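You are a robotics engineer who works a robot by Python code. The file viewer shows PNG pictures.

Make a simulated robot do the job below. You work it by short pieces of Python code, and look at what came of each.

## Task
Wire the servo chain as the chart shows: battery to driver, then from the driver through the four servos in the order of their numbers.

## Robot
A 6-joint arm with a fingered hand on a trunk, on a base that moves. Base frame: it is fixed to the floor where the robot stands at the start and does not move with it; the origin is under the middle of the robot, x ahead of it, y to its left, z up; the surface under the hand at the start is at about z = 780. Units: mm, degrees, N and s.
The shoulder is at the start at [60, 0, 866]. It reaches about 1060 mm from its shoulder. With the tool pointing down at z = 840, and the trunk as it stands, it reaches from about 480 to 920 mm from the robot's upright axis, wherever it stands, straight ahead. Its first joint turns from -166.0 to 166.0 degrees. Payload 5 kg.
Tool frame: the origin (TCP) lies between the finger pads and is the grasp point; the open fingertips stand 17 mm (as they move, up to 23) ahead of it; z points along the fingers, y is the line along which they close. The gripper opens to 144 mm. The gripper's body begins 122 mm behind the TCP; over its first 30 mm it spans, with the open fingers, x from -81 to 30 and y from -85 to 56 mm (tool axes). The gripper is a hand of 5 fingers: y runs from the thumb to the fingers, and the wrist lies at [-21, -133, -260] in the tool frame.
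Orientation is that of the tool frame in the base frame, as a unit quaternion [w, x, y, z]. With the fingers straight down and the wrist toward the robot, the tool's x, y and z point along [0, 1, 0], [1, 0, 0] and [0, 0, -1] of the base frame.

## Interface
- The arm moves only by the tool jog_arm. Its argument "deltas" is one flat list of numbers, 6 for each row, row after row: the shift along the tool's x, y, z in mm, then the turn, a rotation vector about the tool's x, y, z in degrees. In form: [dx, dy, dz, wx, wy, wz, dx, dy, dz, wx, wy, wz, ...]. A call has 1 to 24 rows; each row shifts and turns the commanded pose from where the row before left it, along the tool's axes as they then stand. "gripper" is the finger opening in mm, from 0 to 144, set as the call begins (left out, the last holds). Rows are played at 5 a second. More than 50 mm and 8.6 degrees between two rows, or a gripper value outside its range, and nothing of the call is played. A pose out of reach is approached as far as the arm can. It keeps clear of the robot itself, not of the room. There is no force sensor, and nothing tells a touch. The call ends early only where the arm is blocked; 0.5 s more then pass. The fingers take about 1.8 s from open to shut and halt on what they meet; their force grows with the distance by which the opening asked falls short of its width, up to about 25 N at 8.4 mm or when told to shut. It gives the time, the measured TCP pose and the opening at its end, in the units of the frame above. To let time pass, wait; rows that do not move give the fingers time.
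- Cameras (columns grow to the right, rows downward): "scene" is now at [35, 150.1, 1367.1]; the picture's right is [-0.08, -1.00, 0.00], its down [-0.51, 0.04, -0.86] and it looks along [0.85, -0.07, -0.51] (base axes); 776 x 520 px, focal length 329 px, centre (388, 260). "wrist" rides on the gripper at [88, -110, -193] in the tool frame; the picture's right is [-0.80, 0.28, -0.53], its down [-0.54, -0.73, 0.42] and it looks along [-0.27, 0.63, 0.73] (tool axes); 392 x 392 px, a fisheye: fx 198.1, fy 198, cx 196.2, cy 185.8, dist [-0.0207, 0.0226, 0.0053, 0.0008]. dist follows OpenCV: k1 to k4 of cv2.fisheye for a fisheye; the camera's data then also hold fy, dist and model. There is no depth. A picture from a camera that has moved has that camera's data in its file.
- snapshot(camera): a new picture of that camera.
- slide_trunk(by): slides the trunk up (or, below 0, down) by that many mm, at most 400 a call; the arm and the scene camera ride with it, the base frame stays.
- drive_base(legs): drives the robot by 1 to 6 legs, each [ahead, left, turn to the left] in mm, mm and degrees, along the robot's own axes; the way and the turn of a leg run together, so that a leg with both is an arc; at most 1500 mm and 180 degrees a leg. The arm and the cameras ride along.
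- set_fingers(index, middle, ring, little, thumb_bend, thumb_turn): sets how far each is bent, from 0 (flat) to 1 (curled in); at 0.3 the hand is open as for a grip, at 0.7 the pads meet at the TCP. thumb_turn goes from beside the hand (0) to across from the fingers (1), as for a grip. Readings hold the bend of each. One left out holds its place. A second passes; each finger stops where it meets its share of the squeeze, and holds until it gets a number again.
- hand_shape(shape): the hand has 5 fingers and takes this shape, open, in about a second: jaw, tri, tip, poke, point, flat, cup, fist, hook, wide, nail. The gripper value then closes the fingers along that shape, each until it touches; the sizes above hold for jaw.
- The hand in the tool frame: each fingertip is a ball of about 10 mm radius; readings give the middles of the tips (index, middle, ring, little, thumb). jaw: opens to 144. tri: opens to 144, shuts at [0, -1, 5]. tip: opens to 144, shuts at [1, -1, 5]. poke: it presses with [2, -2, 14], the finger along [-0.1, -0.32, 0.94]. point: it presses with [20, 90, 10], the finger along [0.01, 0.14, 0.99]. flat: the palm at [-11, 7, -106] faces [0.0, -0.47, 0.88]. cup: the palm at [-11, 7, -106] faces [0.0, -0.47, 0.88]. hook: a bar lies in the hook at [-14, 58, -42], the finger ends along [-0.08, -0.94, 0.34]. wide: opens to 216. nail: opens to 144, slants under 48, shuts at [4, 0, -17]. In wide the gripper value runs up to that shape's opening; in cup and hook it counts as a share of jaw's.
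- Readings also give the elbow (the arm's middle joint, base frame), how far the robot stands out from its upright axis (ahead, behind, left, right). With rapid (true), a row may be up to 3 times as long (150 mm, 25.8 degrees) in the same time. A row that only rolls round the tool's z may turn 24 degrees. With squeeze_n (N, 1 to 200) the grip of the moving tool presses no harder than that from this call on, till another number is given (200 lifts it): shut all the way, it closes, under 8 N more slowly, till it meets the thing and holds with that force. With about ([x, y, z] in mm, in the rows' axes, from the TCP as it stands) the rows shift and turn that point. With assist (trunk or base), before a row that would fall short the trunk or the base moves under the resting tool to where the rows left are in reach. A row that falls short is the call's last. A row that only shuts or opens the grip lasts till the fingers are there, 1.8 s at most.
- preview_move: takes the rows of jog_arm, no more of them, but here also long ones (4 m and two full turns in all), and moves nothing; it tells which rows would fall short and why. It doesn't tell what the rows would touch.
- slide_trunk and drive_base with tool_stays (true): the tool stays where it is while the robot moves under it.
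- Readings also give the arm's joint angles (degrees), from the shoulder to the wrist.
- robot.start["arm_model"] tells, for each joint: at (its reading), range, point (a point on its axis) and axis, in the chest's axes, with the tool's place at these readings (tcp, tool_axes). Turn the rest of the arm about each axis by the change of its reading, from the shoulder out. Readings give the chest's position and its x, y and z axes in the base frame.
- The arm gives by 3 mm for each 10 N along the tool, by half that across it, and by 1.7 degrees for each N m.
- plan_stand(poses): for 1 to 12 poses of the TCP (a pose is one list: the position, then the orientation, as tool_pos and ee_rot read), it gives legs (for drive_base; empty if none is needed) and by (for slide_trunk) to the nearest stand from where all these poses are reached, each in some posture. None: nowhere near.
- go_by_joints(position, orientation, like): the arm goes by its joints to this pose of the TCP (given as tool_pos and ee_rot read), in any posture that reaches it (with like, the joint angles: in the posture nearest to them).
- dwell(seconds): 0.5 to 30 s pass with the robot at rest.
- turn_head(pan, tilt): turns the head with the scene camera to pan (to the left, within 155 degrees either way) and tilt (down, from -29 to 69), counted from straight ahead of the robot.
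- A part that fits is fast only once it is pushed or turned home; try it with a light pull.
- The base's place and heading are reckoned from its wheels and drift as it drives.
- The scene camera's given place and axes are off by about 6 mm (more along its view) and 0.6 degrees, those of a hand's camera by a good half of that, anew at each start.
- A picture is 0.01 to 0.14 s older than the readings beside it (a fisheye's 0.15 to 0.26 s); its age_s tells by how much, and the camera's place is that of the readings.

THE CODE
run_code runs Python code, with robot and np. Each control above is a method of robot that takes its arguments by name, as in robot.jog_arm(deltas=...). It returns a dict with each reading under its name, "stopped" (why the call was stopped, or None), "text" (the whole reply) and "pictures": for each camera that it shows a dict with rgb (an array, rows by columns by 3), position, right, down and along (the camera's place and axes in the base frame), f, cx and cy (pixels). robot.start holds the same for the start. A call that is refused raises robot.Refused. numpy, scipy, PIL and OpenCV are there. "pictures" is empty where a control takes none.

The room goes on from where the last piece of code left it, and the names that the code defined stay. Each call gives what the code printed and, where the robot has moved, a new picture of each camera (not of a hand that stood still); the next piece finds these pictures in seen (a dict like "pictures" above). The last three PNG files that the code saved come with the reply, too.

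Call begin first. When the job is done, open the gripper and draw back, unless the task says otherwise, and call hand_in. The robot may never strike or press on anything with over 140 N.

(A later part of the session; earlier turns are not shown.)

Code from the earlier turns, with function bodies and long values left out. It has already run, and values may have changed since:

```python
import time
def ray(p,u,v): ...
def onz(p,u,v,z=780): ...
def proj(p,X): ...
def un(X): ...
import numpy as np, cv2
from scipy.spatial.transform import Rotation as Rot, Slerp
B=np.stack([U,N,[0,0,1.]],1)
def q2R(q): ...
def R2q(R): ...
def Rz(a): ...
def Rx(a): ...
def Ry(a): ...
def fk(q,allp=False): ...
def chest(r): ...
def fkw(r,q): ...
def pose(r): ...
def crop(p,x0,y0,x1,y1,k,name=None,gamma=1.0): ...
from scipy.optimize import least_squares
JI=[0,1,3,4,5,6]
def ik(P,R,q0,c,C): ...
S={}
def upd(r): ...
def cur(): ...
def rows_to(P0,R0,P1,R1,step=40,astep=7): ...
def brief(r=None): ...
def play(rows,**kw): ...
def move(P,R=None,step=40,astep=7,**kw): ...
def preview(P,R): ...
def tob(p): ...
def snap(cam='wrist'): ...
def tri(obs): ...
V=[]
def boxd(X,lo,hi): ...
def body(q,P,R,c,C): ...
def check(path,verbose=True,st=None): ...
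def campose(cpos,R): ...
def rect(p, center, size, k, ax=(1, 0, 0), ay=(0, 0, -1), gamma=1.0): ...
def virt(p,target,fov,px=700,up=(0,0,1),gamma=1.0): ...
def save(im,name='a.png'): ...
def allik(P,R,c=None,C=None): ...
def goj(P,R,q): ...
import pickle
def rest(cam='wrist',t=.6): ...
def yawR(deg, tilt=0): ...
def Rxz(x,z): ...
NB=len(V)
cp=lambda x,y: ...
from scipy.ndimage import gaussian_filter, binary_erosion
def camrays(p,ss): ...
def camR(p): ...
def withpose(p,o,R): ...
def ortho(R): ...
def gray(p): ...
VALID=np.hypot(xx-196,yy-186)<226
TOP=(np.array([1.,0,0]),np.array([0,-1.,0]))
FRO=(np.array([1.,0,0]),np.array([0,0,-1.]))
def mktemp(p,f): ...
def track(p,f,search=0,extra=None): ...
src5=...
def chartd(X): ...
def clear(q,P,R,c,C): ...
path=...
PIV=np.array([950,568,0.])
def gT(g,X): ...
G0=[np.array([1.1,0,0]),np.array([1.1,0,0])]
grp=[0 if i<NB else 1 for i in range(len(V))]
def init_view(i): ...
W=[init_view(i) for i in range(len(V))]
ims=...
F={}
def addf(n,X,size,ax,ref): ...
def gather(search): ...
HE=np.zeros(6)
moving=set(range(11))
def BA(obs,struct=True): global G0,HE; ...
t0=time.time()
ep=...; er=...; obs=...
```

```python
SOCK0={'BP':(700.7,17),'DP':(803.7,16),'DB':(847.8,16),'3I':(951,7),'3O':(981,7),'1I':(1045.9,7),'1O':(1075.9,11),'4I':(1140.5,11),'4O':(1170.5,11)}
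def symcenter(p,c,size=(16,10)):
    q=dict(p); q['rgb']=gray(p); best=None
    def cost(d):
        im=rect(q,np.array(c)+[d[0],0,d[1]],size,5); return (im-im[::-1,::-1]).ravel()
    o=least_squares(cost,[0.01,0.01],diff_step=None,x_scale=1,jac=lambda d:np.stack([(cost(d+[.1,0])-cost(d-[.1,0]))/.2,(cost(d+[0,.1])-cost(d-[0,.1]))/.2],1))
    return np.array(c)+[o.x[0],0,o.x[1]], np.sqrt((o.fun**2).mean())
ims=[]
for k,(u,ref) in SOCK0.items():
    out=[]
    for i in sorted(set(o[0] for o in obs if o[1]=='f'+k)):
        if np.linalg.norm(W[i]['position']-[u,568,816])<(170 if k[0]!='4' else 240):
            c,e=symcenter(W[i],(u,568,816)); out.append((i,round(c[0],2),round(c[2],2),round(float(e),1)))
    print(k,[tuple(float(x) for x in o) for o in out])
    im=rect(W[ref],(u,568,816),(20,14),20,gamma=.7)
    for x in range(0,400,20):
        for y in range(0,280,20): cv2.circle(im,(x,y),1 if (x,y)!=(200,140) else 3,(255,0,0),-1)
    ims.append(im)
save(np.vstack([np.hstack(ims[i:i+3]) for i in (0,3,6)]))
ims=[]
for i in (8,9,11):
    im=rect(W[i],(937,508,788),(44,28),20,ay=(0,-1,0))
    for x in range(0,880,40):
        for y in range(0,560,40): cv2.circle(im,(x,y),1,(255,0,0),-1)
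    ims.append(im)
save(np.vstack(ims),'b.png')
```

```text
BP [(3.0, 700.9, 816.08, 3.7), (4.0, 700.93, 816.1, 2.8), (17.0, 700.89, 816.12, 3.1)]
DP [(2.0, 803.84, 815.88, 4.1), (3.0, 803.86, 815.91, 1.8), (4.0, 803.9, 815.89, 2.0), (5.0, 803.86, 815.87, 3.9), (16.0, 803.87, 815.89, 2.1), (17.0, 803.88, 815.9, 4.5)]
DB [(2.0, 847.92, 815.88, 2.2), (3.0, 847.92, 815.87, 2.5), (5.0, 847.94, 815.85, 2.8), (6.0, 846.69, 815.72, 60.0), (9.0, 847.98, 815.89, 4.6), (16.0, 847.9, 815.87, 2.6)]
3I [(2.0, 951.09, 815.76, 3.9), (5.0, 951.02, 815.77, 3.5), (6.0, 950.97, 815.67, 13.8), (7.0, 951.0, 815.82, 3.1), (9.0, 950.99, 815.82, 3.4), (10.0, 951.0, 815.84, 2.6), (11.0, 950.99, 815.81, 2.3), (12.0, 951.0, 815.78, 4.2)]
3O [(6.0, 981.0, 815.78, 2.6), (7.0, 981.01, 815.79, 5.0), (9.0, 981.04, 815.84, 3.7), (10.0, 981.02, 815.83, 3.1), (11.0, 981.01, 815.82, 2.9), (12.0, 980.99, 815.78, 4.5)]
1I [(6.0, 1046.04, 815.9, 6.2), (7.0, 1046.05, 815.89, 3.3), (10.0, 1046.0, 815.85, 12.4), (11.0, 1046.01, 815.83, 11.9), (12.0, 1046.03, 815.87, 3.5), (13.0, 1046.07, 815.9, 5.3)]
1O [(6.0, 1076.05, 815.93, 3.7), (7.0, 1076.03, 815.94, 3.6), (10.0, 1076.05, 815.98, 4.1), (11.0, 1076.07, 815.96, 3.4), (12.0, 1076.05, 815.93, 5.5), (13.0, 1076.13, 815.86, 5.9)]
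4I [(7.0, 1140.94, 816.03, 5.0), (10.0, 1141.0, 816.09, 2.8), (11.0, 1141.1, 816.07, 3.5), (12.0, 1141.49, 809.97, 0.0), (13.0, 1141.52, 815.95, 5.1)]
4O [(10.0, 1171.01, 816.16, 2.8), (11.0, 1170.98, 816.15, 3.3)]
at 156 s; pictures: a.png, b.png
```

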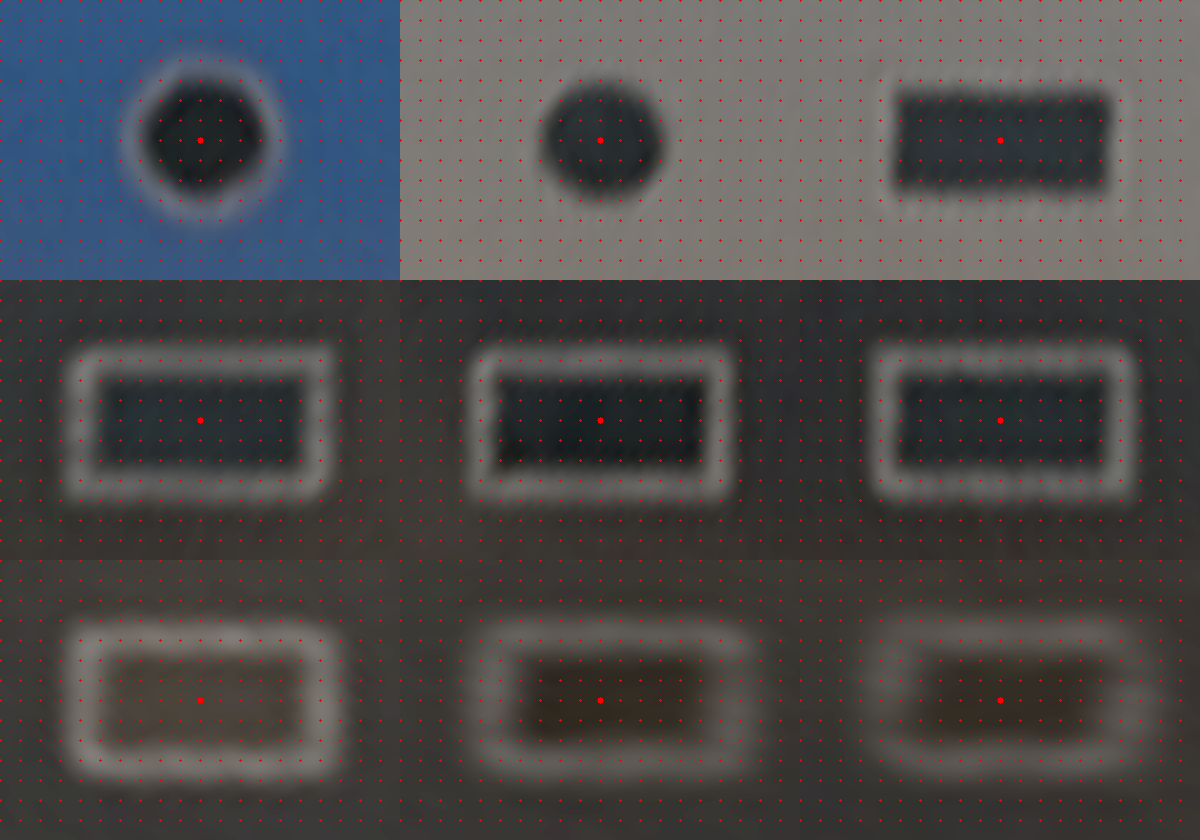

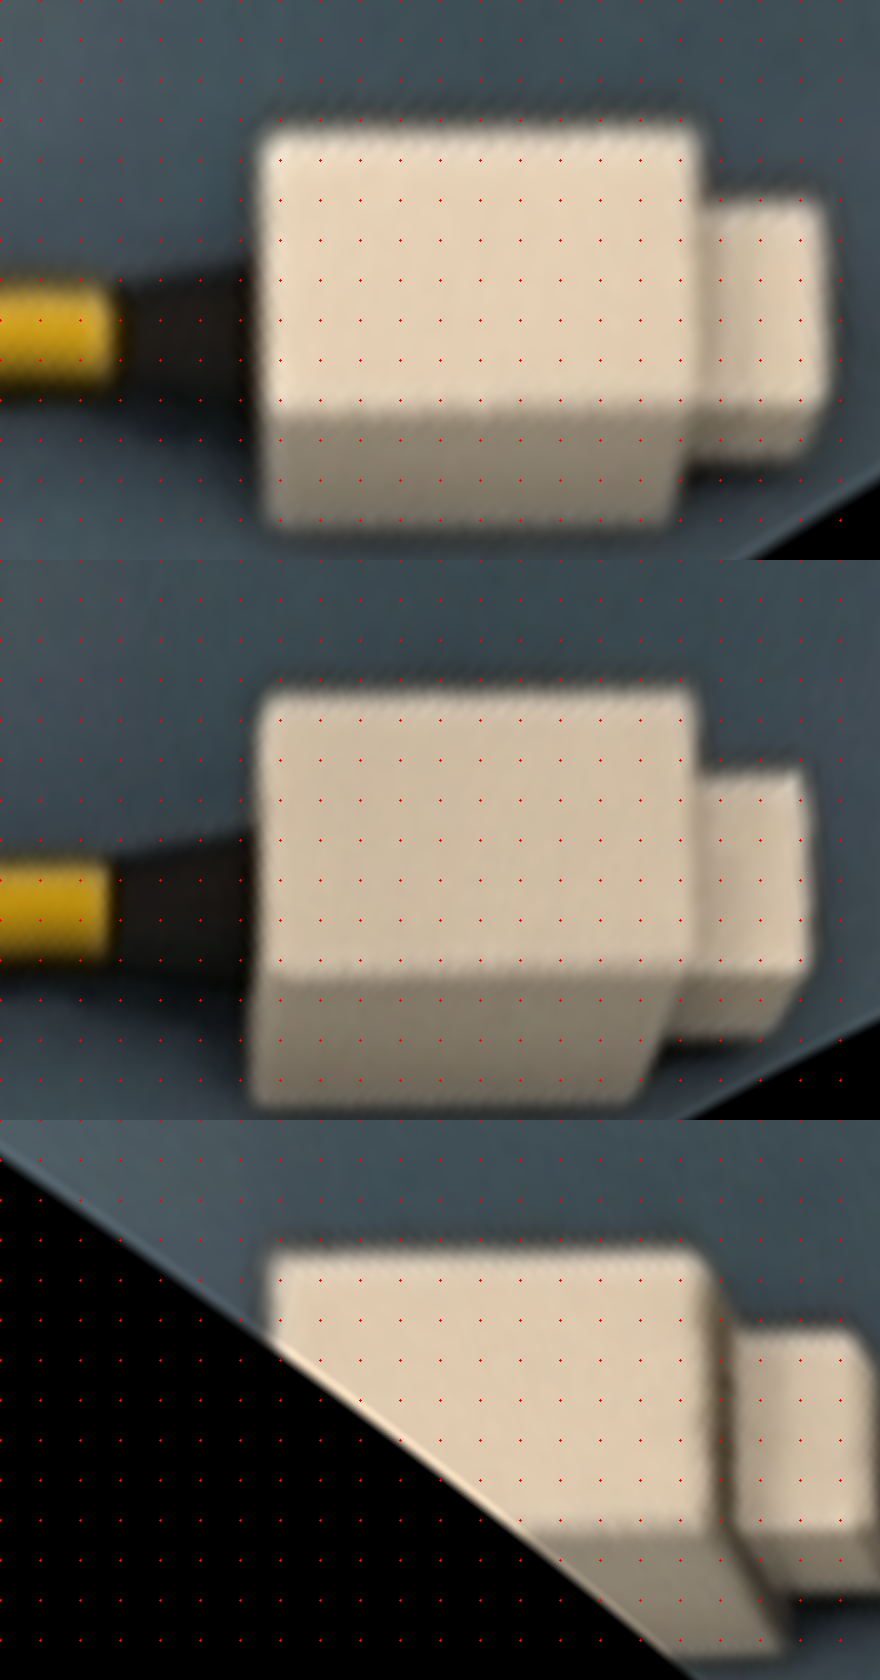

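```python
SOCK={k:np.array([u,568,z]) for k,(u,z) in {'BP':(700.9,816.05),'DP':(803.87,815.9),'DB':(847.92,815.87),'3I':(951,815.8),'3O':(981,815.8),'1I':(1046.03,815.9),'1O':(1076.05,815.95),'4I':(1141.03,816.05),'4O':(1171,816.1),'2I':(1236,816.15),'2O':(1266,816.2)}.items()}
rs=[i for i in range(11,len(V))]
cp0=np.mean([V[i]['R'].T@(V[i]['position']-V[i]['P']) for i in rs],0); cr0=ortho(np.mean([V[i]['R'].T@camR(V[i]) for i in rs],0))
print(cp0)
HER=Rot.from_rotvec(np.radians(HE[3:])).as_matrix(); HET=HE[:3].copy()
CAMP=cp0+cr0@HET; CAMR=cr0@HER
Bold=B.copy(); g=G0[1]; B=Bold@Rz(-g[0]); OFF=PIV+np.array([g[1],g[2],0])-Rz(g[0])@PIV
src6='''
def w2b(P): return B.T@np.array(P,float)+OFF
def b2w(P): return B@(np.array(P,float)-OFF)
def cur():
    P,R=pose(S['r']); return w2b(P), B.T@R
def brief(r=None):
    r=r or S['r']; P,R=pose(r)
    print('t',r['t'],'P',w2b(P).round(1),'q',r['joint angles'],'gap',r['finger_gap'],'stop',r['stopped'])
def tob(p):
    o=dict(p); o['position']=w2b(p['position'])
    for k in ('right','down','along'): o[k]=B.T@np.array(p[k])
    if p.get('model')=='fisheye':
        R=ortho(camR(o)); o=withpose(o,o['position']+R@HET,R@HER)
    return o
def chestb(r=None):
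    c,C=chest(r or S['r']); return w2b(c),B.T@C
def body(q,P,R,c,C):
    _,_,pts=fk(q,True); pts=[c+C@x for x in pts]
    sp=[]
    def seg(a,b,r,n,nm):
        for t in np.linspace(0,1,n): sp.append((a+(b-a)*t,r,nm))
    seg(pts[1],pts[3],75,5,'upper'); seg(pts[3],pts[4],65,3,'fore'); seg(pts[4],pts[5],52,5,'fore'); seg(pts[5],pts[6],50,3,'wrist')
    T=lambda v:P+R@np.array(v,float)
    seg(pts[6],T([-21,-75,-184]),45,4,'flange')
    seg(T([-21,-70,-170]),T([-25,0,-95]),55,3,'palm')
    sp.append((T([-28,25,-80]),52,'knuckles'))
    sp.append((T(CAMP),28,'cam')); sp.append((T((CAMP+np.array([-21,-100,-215]))/2),22,'cam'))
    return sp
def chartd(X):
    poly=np.array([[285,780],[448,1050],[456,1046],[428,990],[482,790],[496,784],[496,780]],np.float32)
    d2=np.array([max(0,-cv2.pointPolygonTest(poly,(float(x[1]),float(x[2])),True)) for x in X])
    du=np.maximum(np.maximum(1103-X[:,0],X[:,0]-1555),0)
    return np.hypot(d2,du)
def clear(q,P,R,c,C):
    sp=body(q,P,R,c,C); X=np.array([s_[0] for s_ in sp]); rr=np.array([s_[1] for s_ in sp])
    D={'table':boxd(X,[-900,260,740],[1570,890,780]),'board':boxd(X,[600,555,780],[1330,640,846]),'wall':858-X[:,1],'rwall':1555-X[:,0],'chart':chartd(X)}
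    return {k:(int((v-rr).min()),sp[int((v-rr).argmin())][2]) for k,v in D.items()}
def allik(P,R,c=None,C=None):
    if c is None: c,C=chestb()
    out=[]
    for q5 in(-120,0,120):
        for q6 in(-70,70):
            for q7 in(-110,0,110):
                q,e=ik(np.array(P,float),R,[0,30,0,100,q5,q6,q7],c,C)
                if e<.5 and not any(np.abs(q-o).max()<2 for o in out): out.append(q)
    return out
def check(path,verbose=True,q=None,start=None,jump=45):
    c,C=chestb(); q=np.array(S['r']['joint angles']) if q is None else q; P0,R0=start or cur()
    worst={}; ok=True
    for P1,R1 in path:
        P1=np.array(P1,float); rv=Rot.from_matrix(R0.T@R1).as_rotvec()
        n=int(max(1,np.linalg.norm(P1-P0)/40,np.degrees(np.linalg.norm(rv))/8)); mj=0; me=0
        for k in range(1,n+1):
            P=P0+(P1-P0)*k/n; R=R0@Rot.from_rotvec(rv*k/n).as_matrix()
            q2,e=ik(P,R,q,c,C); mj=max(mj,np.abs(q2-q).max()); me=max(me,e); q=q2
            for kk,v in clear(q,P,R,c,C).items():
                if kk not in worst or v[0]<worst[kk][0]: worst[kk]=v
        if verbose: print(' ',P1.round(),'q',q[JI].round(),'err',round(me,1),'jump',round(mj))
        if me>1 or mj>jump: ok=False
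        P0,R0=P1,R1
    ok=ok and min(v[0] for v in worst.values())>5
    if verbose or not ok: print(' ',worst,ok)
    return ok
def goj(P,R,q):
    r=upd(robot.go_by_joints(position=b2w(P).tolist(),orientation=R2q(B@R),like=[float(x) for x in q])); S['cmd']=(np.array(P,float),R.copy()); brief(); return r
def move(P,R=None,step=40,astep=7,**kw):
    P0,R0=S['cmd']
    if R is None: R=R0
    r=play(rows_to(P0,R0,np.array(P,float),R,step,astep),**kw)
    S['cmd']=(np.array(P,float),R.copy())
    Pm,Rm=cur()
    if r['stopped'] or np.linalg.norm(Pm-P)>6: print('!! off',(Pm-P).round(1),r['stopped'])
    if r['stopped']: S['cmd']=(Pm,Rm)
    return r
def rel(d,step=40,**kw): return move(S['cmd'][0]+np.array(d,float),None,step,**kw)
def locate(p,search=2,extra=None,verbose=False,skip=()):
    o0,R0=p['position'],camR(p); q=p; ident=withpose(p,[0,0,0],np.eye(3)); ob=[]
    for it in range(2):
        ob=[]
        for n,f in F.items():
            if n in skip or np.linalg.norm(q['position']-f['X'])>450: continue
            t=track(q,f,search if it==0 else 0,extra)
            if t and t['cc']>.9: ob.append((n,f['X'],t))
        if not ob: break
        X=np.array([o[1] for o in ob]); UV=np.array([o[2]['uv'] for o in ob]); L=np.array([o[2]['L'] for o in ob])
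        def f(x):
            R=R0@Rot.from_rotvec(np.radians(x[3:])).as_matrix(); e=proj(ident,(X-o0-x[:3])@R)-UV
            return np.r_[np.einsum('nij,nj->ni',L,e).ravel(),x[:3]/.7,x[3:]/.06]
        o=least_squares(f,np.zeros(6),loss='soft_l1',f_scale=2)
        q=withpose(p,o0+o.x[:3],R0@Rot.from_rotvec(np.radians(o.x[3:])).as_matrix())
    q=dict(q); q['Rv']=camR(q)@CAMR.T; q['Pv']=q['position']-q['Rv']@CAMP; q['nf']=len(ob)
    if verbose and ob: print([o_[0] for o_ in ob],o.x.round(2),np.abs(o.fun[:-6]).max().round(1))
    return q
def look(t=.5,**kw): return locate(rest('wrist',t),**kw)
def rvec(Ra,Rb): return np.degrees(Rot.from_matrix(Ra@Rb.T).as_rotvec())
'''
exec(src6)
S['cmd']=cur()
path=[((1250,590,900),yawR(90)),((1000,570,900),yawR(90)),((950,545,870),yawR(90))]
if check(path):
    for P,R in path: move(P,R,step=30)
    for d in [(0,0,0),(.3,0,0),(.3,0,0),(-.3,0,0),(0,0,.3),(0,0,-.3),(0,0,-.3),(0,1,0),(0,1,0),(0,-1,0),(0,-10,0),(0,10,0)]:
        rel(d); p=look(); print(d,'vis-cmd',(p['Pv']-S['cmd'][0]).round(2),rvec(p['Rv'],S['cmd'][1]).round(2),'read-cmd',(p['P']-S['cmd'][0]).round(1),p['nf'])
```

```text
[  87.42002526 -108.86966671 -191.88445259]
  [1250.  590.  900.] q [ 19.  33.  96. -64.  58.  89.] err 0.0 jump 19
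  [1000.  570.  900.] q [ -7.  28. 105. -63.  72. 104.] err 0.0 jump 5
  [950. 545. 870.] q [-13.  29. 109. -62.  71. 111.] err 0.0 jump 7
  {'table': (118, 'knuckles'), 'board': (58, 'knuckles'), 'wall': (153, 'cam'), 'rwall': (187, 'knuckles'), 'chart': (40, 'palm')} True
(0, 0, 0) vis-cmd [-0.85 -1.03  2.28] [0.11 0.02 0.1 ] read-cmd [-0.6 -1.7  1.8] 6
(0.3, 0, 0) vis-cmd [-1.19 -0.99  2.23] [0.11 0.01 0.11] read-cmd [-1.  -1.7  1.8] 6
(0.3, 0, 0) vis-cmd [-0.47  0.09  1.88] [ 0.18 -0.01  0.1 ] read-cmd [-0.   0.6  0.9] 6
(-0.3, 0, 0) vis-cmd [-0.17  0.05  1.89] [ 0.17 -0.    0.1 ] read-cmd [0.3 0.5 0.9] 6
(0, 0, 0.3) vis-cmd [-0.13  0.06  1.57] [0.17 0.01 0.11] read-cmd [0.3 0.5 0.6] 6
(0, 0, -0.3) vis-cmd [-0.68  1.11  2.03] [0.21 0.08 0.1 ] read-cmd [-1.5  0.4  2.1] 6
(0, 0, -0.3) vis-cmd [-0.21  0.78  1.49] [0.14 0.05 0.11] read-cmd [1.1 0.9 1.6] 6
(0, 1, 0) vis-cmd [-0.62  0.72  1.62] [0.2  0.02 0.11] read-cmd [-0.5  1.1 -0.1] 6
(0, 1, 0) vis-cmd [-0.05  1.11  1.01] [0.11 0.06 0.09] read-cmd [-1.   1.   0.5] 6
(0, -1, 0) vis-cmd [-0.28  1.54  1.69] [0.04 0.03 0.11] read-cmd [-0.4  2.3  0.3] 6
(0, -10, 0) vis-cmd [-0.66  0.53  1.74] [0.19 0.05 0.1 ] read-cmd [-0.7  0.1  2.5] 6
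(0, 10, 0) vis-cmd [-0.65  0.23  1.61] [0.16 0.05 0.11] read-cmd [-0.5  0.5  0.9] 6
at 174 s; pictures: scene, wrist
```

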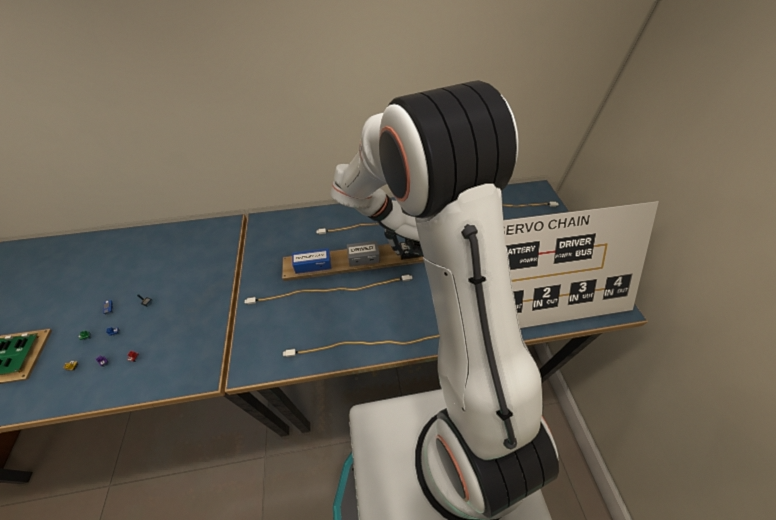

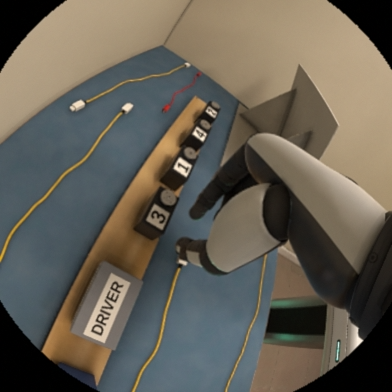

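```python
def pr(tag):
    p=look(); print(tag,'vis-cmd',(p['Pv']-S['cmd'][0]).round(2),rvec(p['Rv'],S['cmd'][1]).round(2),'read-cmd',(p['P']-S['cmd'][0]).round(1),B.T@np.array(S['r']['chest position'])+OFF); return p
for i in range(5):
    rel((0,-6,0)); rel((0,6,0),step=2); pr('n')
for i in range(8):
    rel((0,1,0)); pr('+1')
for i in range(3):
    upd(robot.dwell(seconds=2)); pr('wait')
```

```text
n vis-cmd [-0.04  0.64  1.55] [0.17 0.05 0.11] read-cmd [-0.9  0.8  1.3] [ 936.51046791  -33.0415894  1116.        ]
n vis-cmd [-0.66  0.61  1.2 ] [0.16 0.06 0.1 ] read-cmd [0.1 0.4 0.5] [ 936.51046791  -33.0415894  1116.        ]
n vis-cmd [-1.12  0.44  0.99] [0.18 0.03 0.1 ] read-cmd [-1.2  0.6  0.3] [ 936.51046791  -33.0415894  1116.        ]
n vis-cmd [-0.01  0.72  1.55] [0.1  0.04 0.11] read-cmd [-0.3  1.   1.1] [ 936.51046791  -33.0415894  1116.        ]
n vis-cmd [-0.47  0.71  1.56] [0.1  0.04 0.11] read-cmd [-0.6  1.7  0.4] [ 936.51046791  -33.0415894  1116.        ]
+1 vis-cmd [-0.06  0.5   1.57] [0.17 0.   0.11] read-cmd [0.5 0.9 1.6] [ 936.51046791  -33.0415894  1116.        ]
+1 vis-cmd [-0.64  0.46  1.58] [0.22 0.04 0.1 ] read-cmd [-0.4  1.   2.2] [ 936.51046791  -33.0415894  1116.        ]
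+1 vis-cmd [-1.26  0.45  1.72] [0.16 0.05 0.1 ] read-cmd [-1.8  0.7  0.6] [ 936.51046791  -33.0415894  1116.        ]
+1 vis-cmd [-0.67  0.72  1.9 ] [0.18 0.06 0.08] read-cmd [-1.5  0.5  1.4] [ 936.51046791  -33.0415894  1116.        ]
+1 vis-cmd [-1.05  0.68  0.98] [0.14 0.02 0.1 ] read-cmd [-1.7 -0.1 -0.8] [ 936.51046791  -33.0415894  1116.        ]
+1 vis-cmd [-0.5   1.02  1.18] [0.15 0.04 0.11] read-cmd [-0.2  1.8  0.8] [ 936.51046791  -33.0415894  1116.        ]
+1 vis-cmd [-0.12  0.83  0.19] [ 0.19 -0.    0.11] read-cmd [-1.   0.2 -0.8] [ 936.51046791  -33.0415894  1116.        ]
+1 vis-cmd [-0.7   0.91  0.31] [0.17 0.04 0.11] read-cmd [-1.3  1.6  0.5] [ 936.51046791  -33.0415894  1116.        ]
wait vis-cmd [-0.69  0.91  0.38] [0.18 0.04 0.1 ] read-cmd [-1.2  1.7  0.6] [ 936.51046791  -33.0415894  1116.        ]
wait vis-cmd [-0.68  0.91  0.37] [0.18 0.04 0.11] read-cmd [-1.3  1.6  0.6] [ 936.51046791  -33.0415894  1116.        ]
wait vis-cmd [-0.7  0.9  0.4] [0.17 0.04 0.11] read-cmd [-1.3  1.6  0.6] [ 936.51046791  -33.0415894  1116.        ]
at 199 s; pictures: scene, wrist
```

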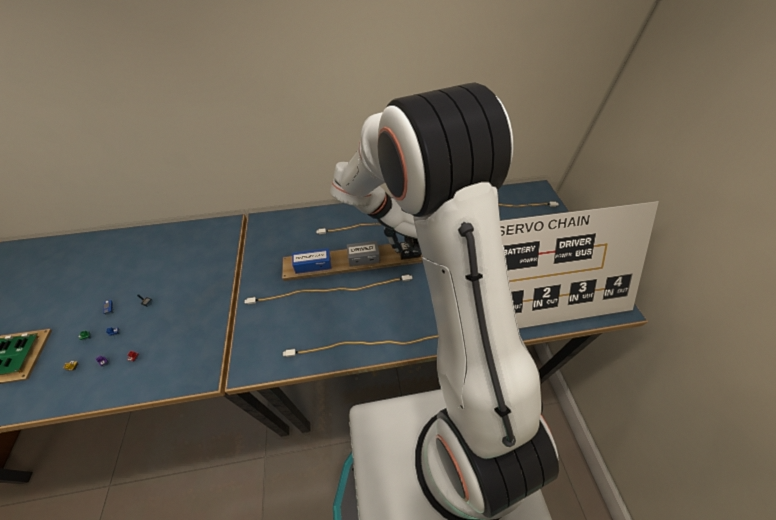

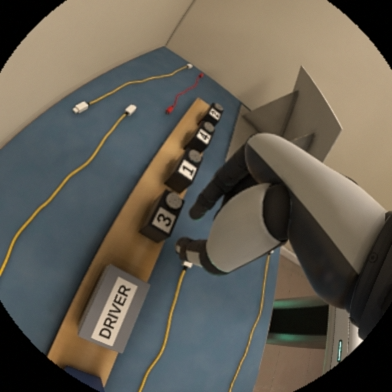

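```python
src7='''
# plug frame: origin = centre of the shoulder (body front face), x toward the nose, z up
DIM=dict(L=22.,W=14.,H=8.,nl=7.,nw=10.,nh=4.4)
def boxfaces(x0,x1,w,h):
    a,b=w/2,h/2
    return [((0,0,1),[(x0,-a,b),(x1,-a,b),(x1,a,b),(x0,a,b)]),((0,0,-1),[(x0,-a,-b),(x1,-a,-b),(x1,a,-b),(x0,a,-b)]),
            ((0,1,0),[(x0,a,-b),(x1,a,-b),(x1,a,b),(x0,a,b)]),((0,-1,0),[(x0,-a,-b),(x1,-a,-b),(x1,-a,b),(x0,-a,b)]),
            ((1,0,0),[(x1,-a,-b),(x1,a,-b),(x1,a,b),(x1,-a,b)]),((-1,0,0),[(x0,-a,-b),(x0,a,-b),(x0,a,b),(x0,-a,b)])]
def polycov(uv,X,Y,soft):
    uv=np.asarray(uv); ar=np.sum(uv[:,0]*np.roll(uv[:,1],-1)-uv[:,1]*np.roll(uv[:,0],-1))
    if abs(ar)<1e-3: return np.zeros_like(X)
    if ar<0: uv=uv[::-1]
    d=np.full(X.shape,1e9)
    for a,b in zip(uv,np.roll(uv,-1,0)):
        e=b-a; l=np.hypot(*e)
        if l>1e-6: d=np.minimum(d,(e[0]*(Y-a[1])-e[1]*(X-a[0]))/l)
    return np.clip(.5+d/soft,0,1)
def plugparts(D): return [boxfaces(-D['L'],0,D['W'],D['H']),boxfaces(0,D['nl'],D['nw'],D['nh'])]
def layers(p,c,R,win,D=None,ss=3,sig=.55,ret_poly=False):
    D=D or DIM; x0,y0,x1,y1=win
    X,Y=np.meshgrid(x0+(np.arange((x1-x0)*ss)+.5)/ss,y0+(np.arange((y1-y0)*ss)+.5)/ss)
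    o=R.T@(p['position']-c); parts=plugparts(D); order=[0,1] if o[0]>0 else [1,0]
    out=np.zeros((12,)+X.shape); polys=[]
    for k in order:
        cov=np.zeros((6,)+X.shape)
        for j,(nr,vs) in enumerate(parts[k]):
            vs=np.array(vs,float)
            if (o-vs[0])@np.array(nr)<=0: continue
            uv=proj(p,c+vs@R.T); polys.append(uv); cov[j]=polycov(uv,X,Y,1./ss)
        tot=np.clip(cov.sum(0),0,1); out*=1-tot; out[6*k:6*k+6]=cov
    if ret_poly: return polys
    out=gaussian_filter(out,(0,sig*ss,sig*ss),mode='nearest')
    return out.reshape(12,y1-y0,ss,x1-x0,ss).mean((2,4))
def plugwin(p,c,R,m=7):
    uv=proj(p,c+np.array([[x,y,z] for x in(-22,7) for y in(-7,7) for z in(-4,4)])@R.T)
    a=np.maximum(np.floor(uv.min(0)).astype(int)-m,0); b=np.minimum(np.ceil(uv.max(0)).astype(int)+m,p['rgb'].shape[1::-1])
    return a[0],a[1],b[0],b[1]
def chanW(p): return p['rgb'][...,0].astype(float)*.75+p['rgb'][...,1]*.25
class Obs:
    def __init__(s,p,c,R,mask=None,D=None,sig=.55):
        s.p=p; s.D=D; s.sig=sig; s.win=w=plugwin(p,c,R); s.I=chanW(p)[w[1]:w[3],w[0]:w[2]]
        s.ok=np.ones(s.I.shape,bool)
        if p.get('model')=='fisheye': s.ok&=VALID[w[1]:w[3],w[0]:w[2]]
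        if mask is not None: s.ok&=~mask[w[1]:w[3],w[0]:w[2]]
        s.setbg(c,R)
    def setbg(s,c,R,grow=1):
        a=layers(s.p,c,R,s.win,s.D).sum(0); ins=cv2.dilate((a>.1).astype(np.uint8),np.ones((3,3)),iterations=grow)>0
        wt=(~ins&s.ok&(s.I<np.percentile(s.I[s.ok],97)*.62)).astype(float)
        s.bg=(gaussian_filter(s.I*wt,1.3)+1e-3*gaussian_filter(s.I*wt,5))/(gaussian_filter(wt,1.3)+1e-3*gaussian_filter(wt,5)+1e-12)
        s.m=s.ok&(cv2.dilate(ins.astype(np.uint8),np.ones((3,3)),iterations=2)>0)
    def model(s,c,R,D=None):
        Ls=layers(s.p,c,R,s.win,D or s.D,sig=s.sig); base=s.bg*(1-Ls.sum(0))
        A_=Ls[:,s.m].T; y=(s.I-base)[s.m]
        m0=(A_.sum(1)@y)/max(1e-6,A_.sum(1)@A_.sum(1))
        T=np.c_[np.eye(6),-np.eye(6)]*1.5
        co=np.linalg.lstsq(np.r_[A_,.25*np.eye(12),T],np.r_[y,.25*m0*np.ones(12),np.zeros(6)],rcond=None)[0]
        s.co=co; return base+np.tensordot(co,Ls,1)
    def res(s,c,R,D=None): return (s.model(c,R,D)-s.I)[s.m]
    def show(s,c,R,k=12):
        w=s.win; im=cv2.resize(s.p['rgb'][w[1]:w[3],w[0]:w[2]],None,fx=k,fy=k,interpolation=cv2.INTER_CUBIC); im2=im.copy()
        im2[cv2.resize((~s.ok).astype(np.uint8),None,fx=k,fy=k,interpolation=cv2.INTER_NEAREST)>0,2]=130
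        for uv in layers(s.p,c,R,w,s.D,ret_poly=True): cv2.polylines(im2,[((uv-w[:2])*k*16-8).astype(np.int32)],True,(255,0,0),1,cv2.LINE_AA,4)
        e=np.where(s.m,128+2*(s.I-s.model(c,R)),100).clip(0,255).astype(np.uint8)
        e=cv2.resize(np.dstack([e]*3),None,fx=k,fy=k,interpolation=cv2.INTER_NEAREST)
        return np.hstack([im,im2,e])
def lsq(f,x0,h,it=12,fs=2.):
    x=np.array(x0,float); h=np.array(h,float); lam=1e-3
    cost=lambda r:np.sum(np.sqrt(1+(r/fs)**2))
    r=f(x)
    for i in range(it):
        J=np.stack([(f(x+np.eye(len(x))[j]*h[j])-f(x-np.eye(len(x))[j]*h[j]))/(2*h[j]) for j in range(len(x))],1)
        w=1/np.sqrt(1+(r/fs)**2); H=J.T@(J*w[:,None]); g=J.T@(r*w); done=True
        for k in range(6):
            st=-np.linalg.solve(H+lam*np.diag(np.diag(H))+1e-9*np.eye(len(x)),g); r2=f(x+st)
            if cost(r2)<cost(r): x=x+st; r=r2; lam/=3; done=np.abs(st/h).max()<.1; break
            lam*=8
        if done: break
    return x,r,np.linalg.inv(H+1e-9*np.eye(len(x)))
def stack(ims):
    w=max(i.shape[1] for i in ims); return np.vstack([np.pad(i,((0,2),(0,w-i.shape[1]),(0,0))) for i in ims])
def hstack(ims):
    h=max(i.shape[0] for i in ims); return np.hstack([np.pad(i,((0,h-i.shape[0]),(0,2),(0,0))) for i in ims])
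'''
exec(src7)
c=np.array([950.,505.5,784]); R=Rz(1)
c[0]=949.7
O=[Obs(W[i],c,R) for i in (8,9,11,23,24)]
keys=list(DIM)
x=np.r_[c,1,[DIM[k] for k in keys]]
for it in range(3):
    x,r_,cov=lsq(lambda x:np.concatenate([o.res(x[:3],Rz(x[3]),dict(zip(keys,x[4:]))) for o in O])/10,x,[.1]*3+[.5]+[.1]*6)
    for o in O: o.D=dict(zip(keys,x[4:])); o.setbg(x[:3],Rz(x[3]))
    print(x.round(2),r_.std()*10)
save(stack([o.show(x[:3],Rz(x[3]),5 if i<3 else 10) for i,o in enumerate(O)]))
```

```text
[949.99 509.01 783.15   1.    21.9   14.06   8.08   7.02  10.35   3.28] 8.914705308395442
[9.5002e+02 5.0900e+02 7.8309e+02 9.4000e-01 2.1930e+01 1.4130e+01
 8.2800e+00 6.9700e+00 1.0480e+01 3.5300e+00] 7.955787499981168
[950.02 509.01 783.1    0.96  21.93  14.13   8.26   6.97  10.48   3.5 ] 7.939750965390036
at 199 s; pictures: a.png
```

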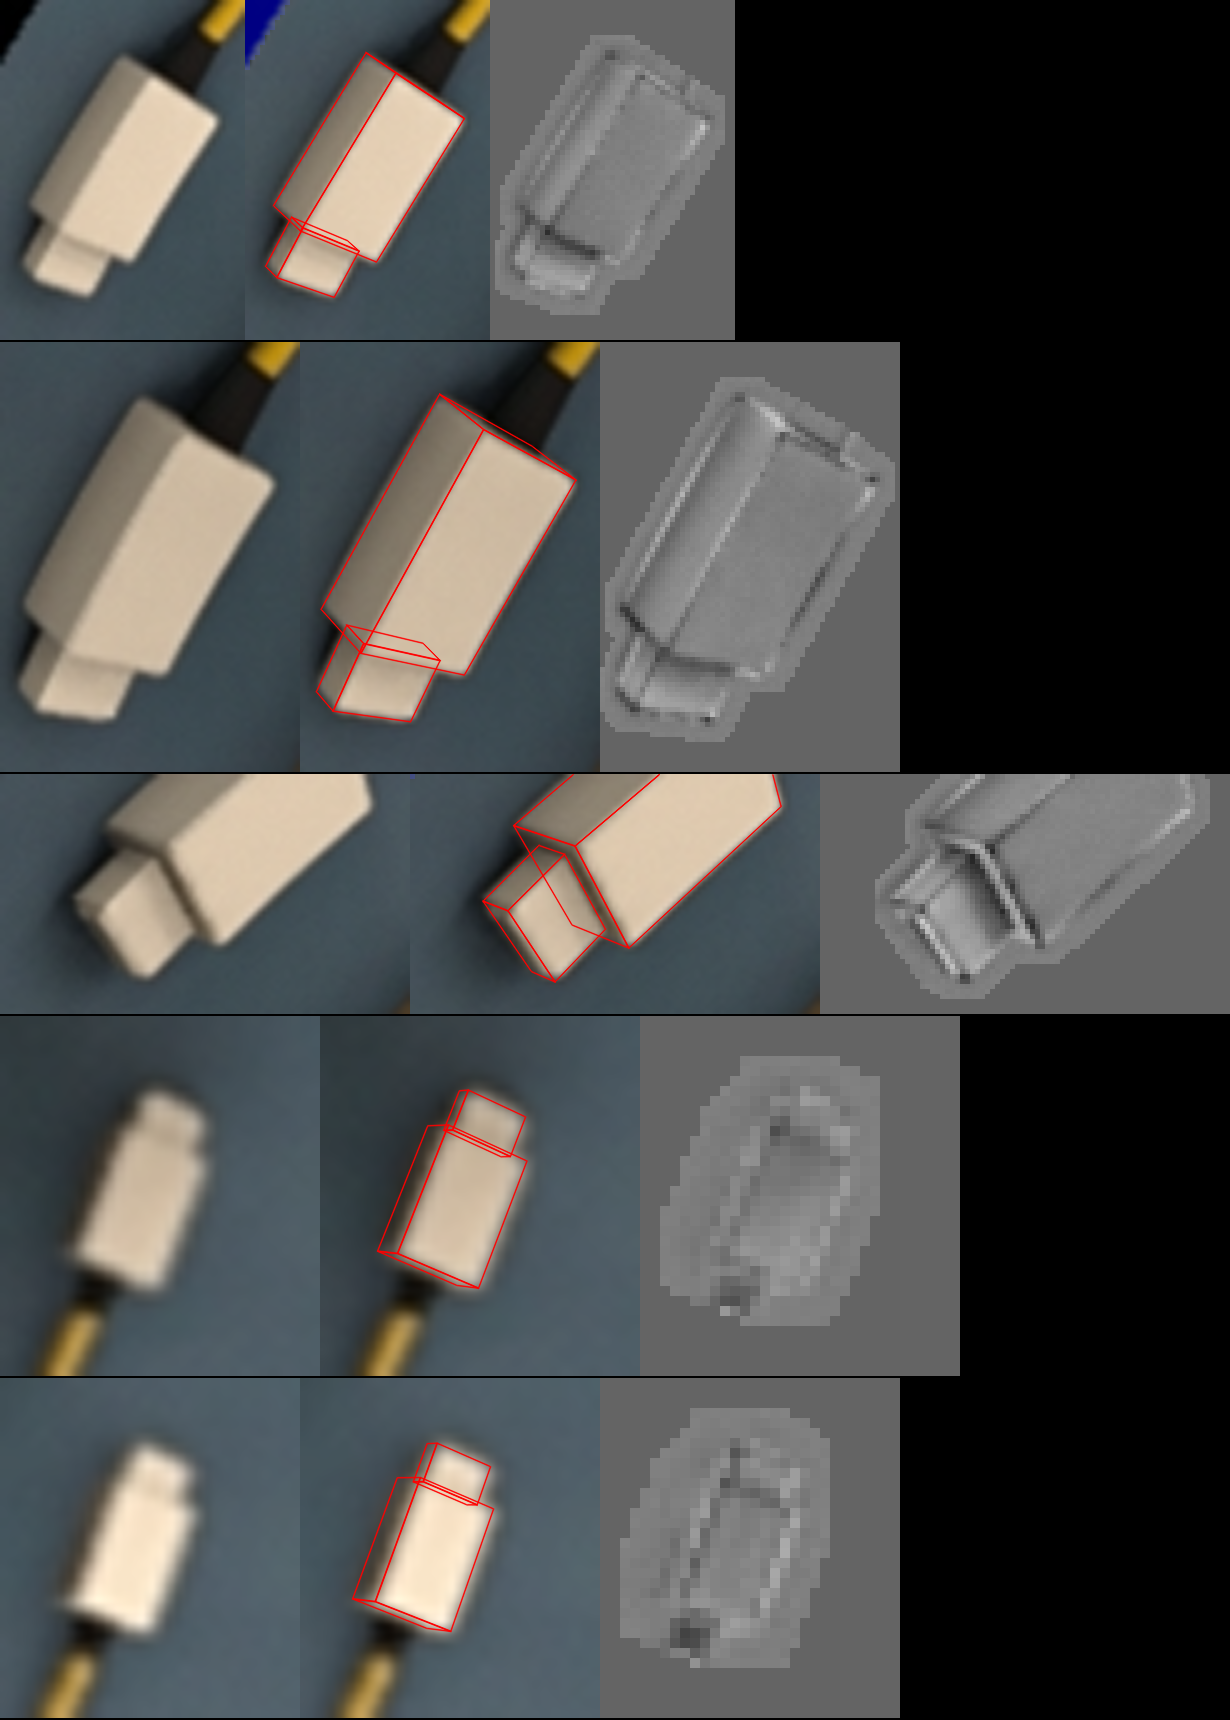

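```python
DIM.update(L=22.,W=14.,H=8.,nl=7.,nw=10.2,nh=4.); ZT=779.1
def fit_table(ps,c,yaw,masks=None,freez=False,show=True):
    c=np.array(c,float); masks=masks or [None]*len(ps)
    O=[Obs(p,c,Rz(yaw),m) for p,m in zip(ps,masks)]; x=np.r_[c,yaw]; z0=c[2]
    for it in range(3):
        x,r_,cov=lsq(lambda x:np.r_[np.concatenate([o.res(x[:3],Rz(x[3])) for o in O])/10,(x[2]-z0)/(3 if freez else .01)],x,[.15]*3+[.7])
        O=[Obs(p,x[:3],Rz(x[3]),m) for p,m in zip(ps,masks)]
    if show: save(stack([o.show(x[:3],Rz(x[3]),10) for o in O]),'f.png')
    print('fit',x.round(2),'rms',(r_.std()*10).round(1))
    return x[:3],x[3]
cA1=np.array([950.,509,783.1]); yA1=1.
Pg=cA1+Rz(yA1)@np.array([-15.5,0,0])
path=[((940,530,880),yawR(45)),((Pg[0],Pg[1],850),yawR(yA1)),((Pg[0],Pg[1],810),yawR(yA1))]
if check(path):
    for P,R in path: move(P,R,step=20,astep=6)
    p=pr('above'); brief(); print(S['r']['fingertips'])
    crop(p,140,170,260,290,8,'a.png')
    print(proj(p,cA1))
```

```text
[940. 530. 880.] q [-10.  38.  91. -51. 100. 123.] err 0.0 jump 7
  [935. 509. 850.] q [ -2.  44.  85. -33. 106. 148.] err 0.0 jump 6
  [935. 509. 810.] q [ -2.  48.  85. -30. 101. 150.] err 0.0 jump 5
  {'table': (58, 'knuckles'), 'board': (20, 'palm'), 'wall': (161, 'cam'), 'rwall': (507, 'cam'), 'chart': (104, 'knuckles')} True
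above vis-cmd [-1.37 -0.03  1.62] [-0.21 -0.05  0.16] read-cmd [-1.5 -2.2  0.7] [ 936.6829026   -32.72494089 1116.        ]
t 205.0 P [933.  506.5 810.7] q [-2.0, 47.9, 0.0, 85.2, -30.4, 101.2, 149.8] gap 28.0 stop None
[[0.4, 23.0, 6.5], [-12.9, -5.3, -66.0], [-34.5, -9.6, -78.9], [-51.0, -11.9, -88.2], [0.0, -25.5, 3.9]]
[[173.30130789 226.68123274]]
at 205 s; pictures: scene, wrist, a.png
```

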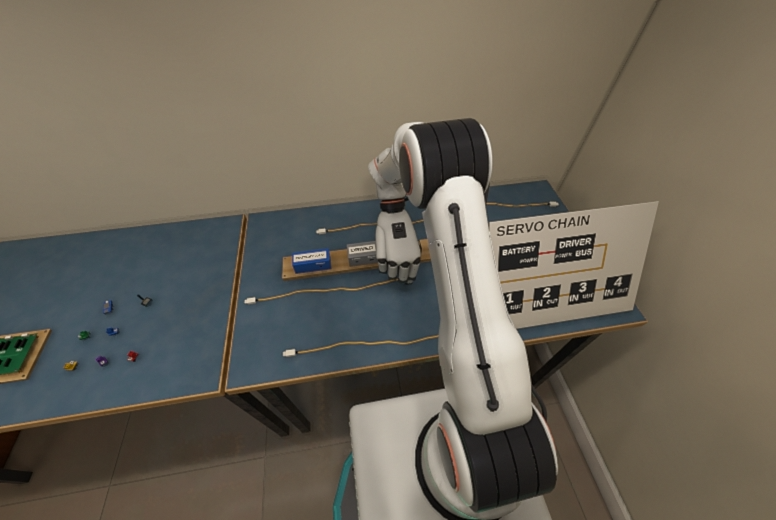

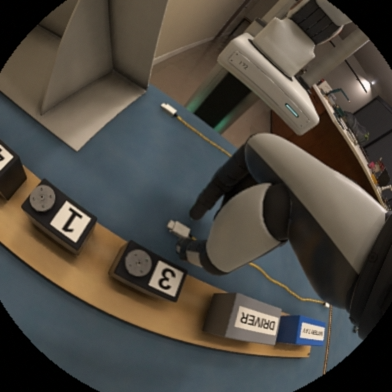

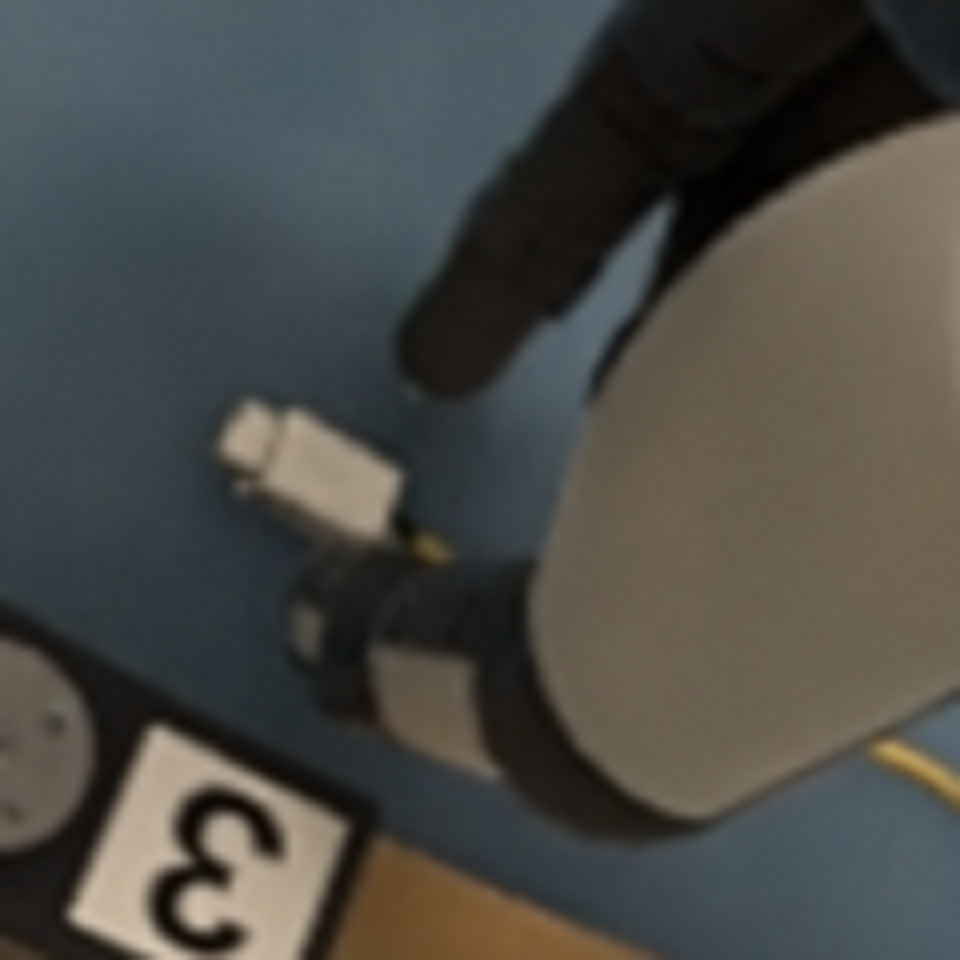

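```python
S['bias']=p['Pv']-S['cmd'][0]
def vmove(P,R=None,**kw): return move(np.array(P,float)-S['bias'],R,**kw)
def tips(): 
    f=S['r']['fingertips']; return f[0],f[4],S['r']['finger_gap']
tg=np.array([Pg[0],Pg[1]-1,803.])
vmove(tg,step=3,gripper=23)
seq=[]
for z in [803,800,799,798,797,796,795]:
    tg[2]=z; vmove(tg,step=1); p=look(); seq.append(p)
    print(z,p['Pv'].round(2),rvec(p['Rv'],S['cmd'][1]).round(2),tips())
    if p['Pv'][2]-z>1.2: break
save(hstack([crop(p,165,195,215,265,6) for p in seq]))
```

```text
803 [934.37 508.45 803.39] [-0.24 -0.07  0.19] ([1.2, 20.6, 6.7], [-0.3, -22.3, 4.9], 19.9)
800 [933.95 509.05 800.07] [-0.14 -0.05  0.18] ([1.2, 20.6, 6.7], [-0.3, -22.3, 4.9], 19.9)
799 [933.88 509.67 798.55] [-0.08 -0.03  0.18] ([1.2, 20.6, 6.7], [-0.3, -22.3, 4.9], 20.2)
798 [934.08 509.51 798.46] [-0.04 -0.02  0.18] ([1.2, 20.6, 6.7], [-0.3, -22.3, 4.9], 20.2)
797 [934.65 508.94 796.98] [-0.16 -0.07  0.18] ([2.1, 15.0, 4.6], [0.7, -17.2, 2.5], 20.5)
796 [934.44 509.02 797.66] [-0.18 -0.13  0.2 ] ([1.7, 18.6, 4.8], [-0.3, -18.4, 3.8], 21.0)
at 213 s; pictures: scene, wrist, a.png
```

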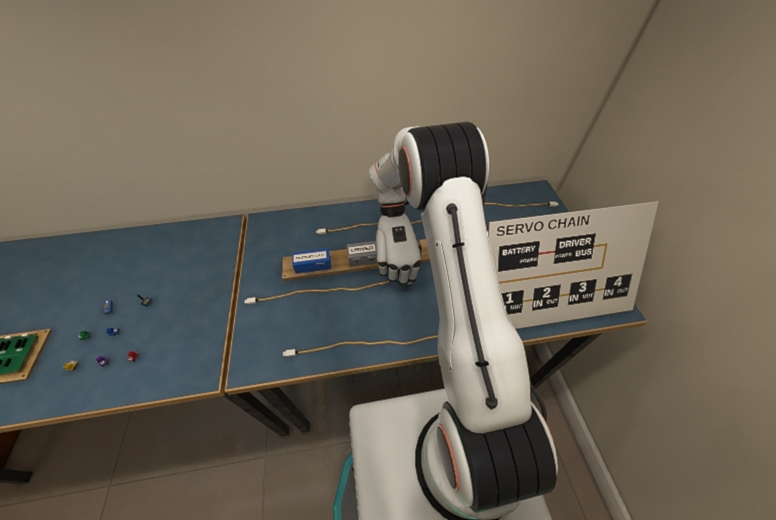

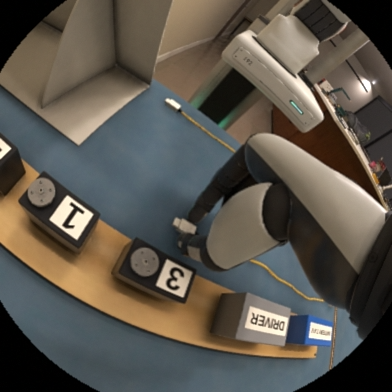

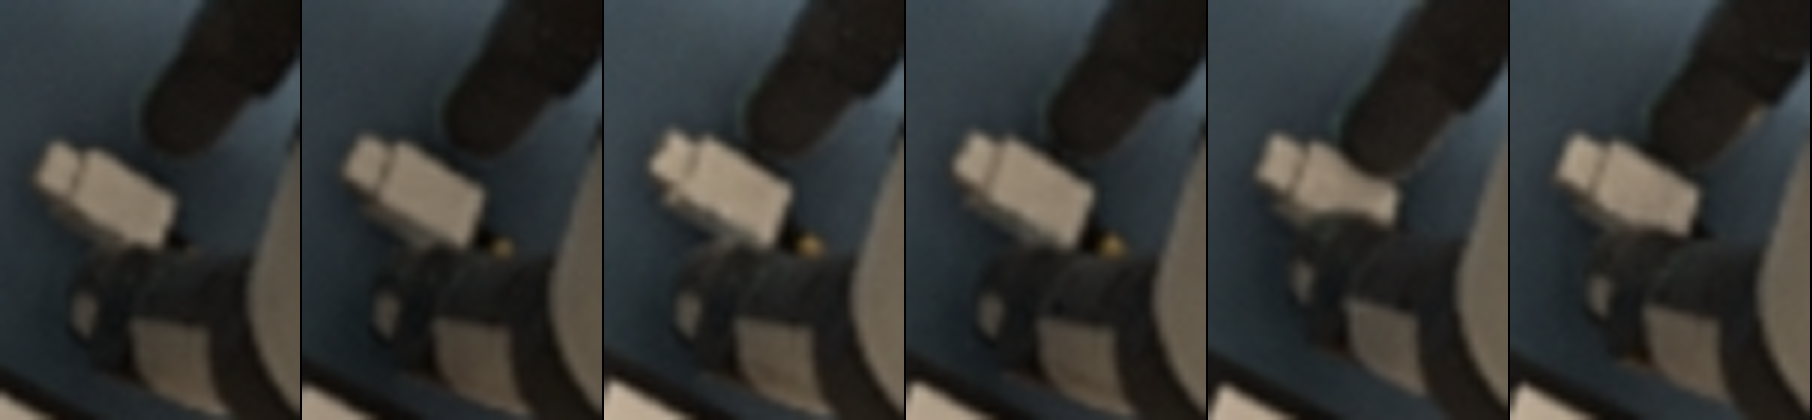

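```python
seq=[]
def st(tag,**kw):
    p=look(**kw); seq.append(p); print(tag,p['Pv'].round(2),rvec(p['Rv'],S['cmd'][1]).round(2),tips()); return p
tg[2]=797.3; vmove(tg,step=1); st('open')
play([[0]*6],gripper=0,squeeze_n=10); st('shut')
rel((0,0,3),step=1); st('+3')
rel((0,0,15),step=4); st('+18')
upd(robot.dwell(seconds=5)); st('wait')
save(hstack([crop(p,165,195,215,265,7) for p in seq]))
```

```text
open [934.31 509.4  797.97] [-0.2  -0.11  0.19] ([0.3, 18.8, 5.5], [0.7, -19.8, 4.6], 21.0)
shut [934.18 509.37 797.94] [-0.2  -0.06  0.17] ([2.1, 13.8, 5.1], [0.4, -14.9, 3.4], 13.9)
+3 [934.66 509.88 799.44] [-0.21 -0.05  0.18] ([2.1, 13.8, 5.1], [0.4, -14.9, 3.4], 12.7)
+18 [934.34 509.12 814.43] [-0.15 -0.03  0.18] ([2.1, 13.8, 5.1], [0.4, -14.7, 3.8], 12.7)
wait [934.35 509.11 814.33] [-0.16 -0.03  0.17] ([2.1, 13.8, 5.1], [0.4, -14.7, 3.8], 12.7)
at 223 s; pictures: scene, wrist, a.png
```

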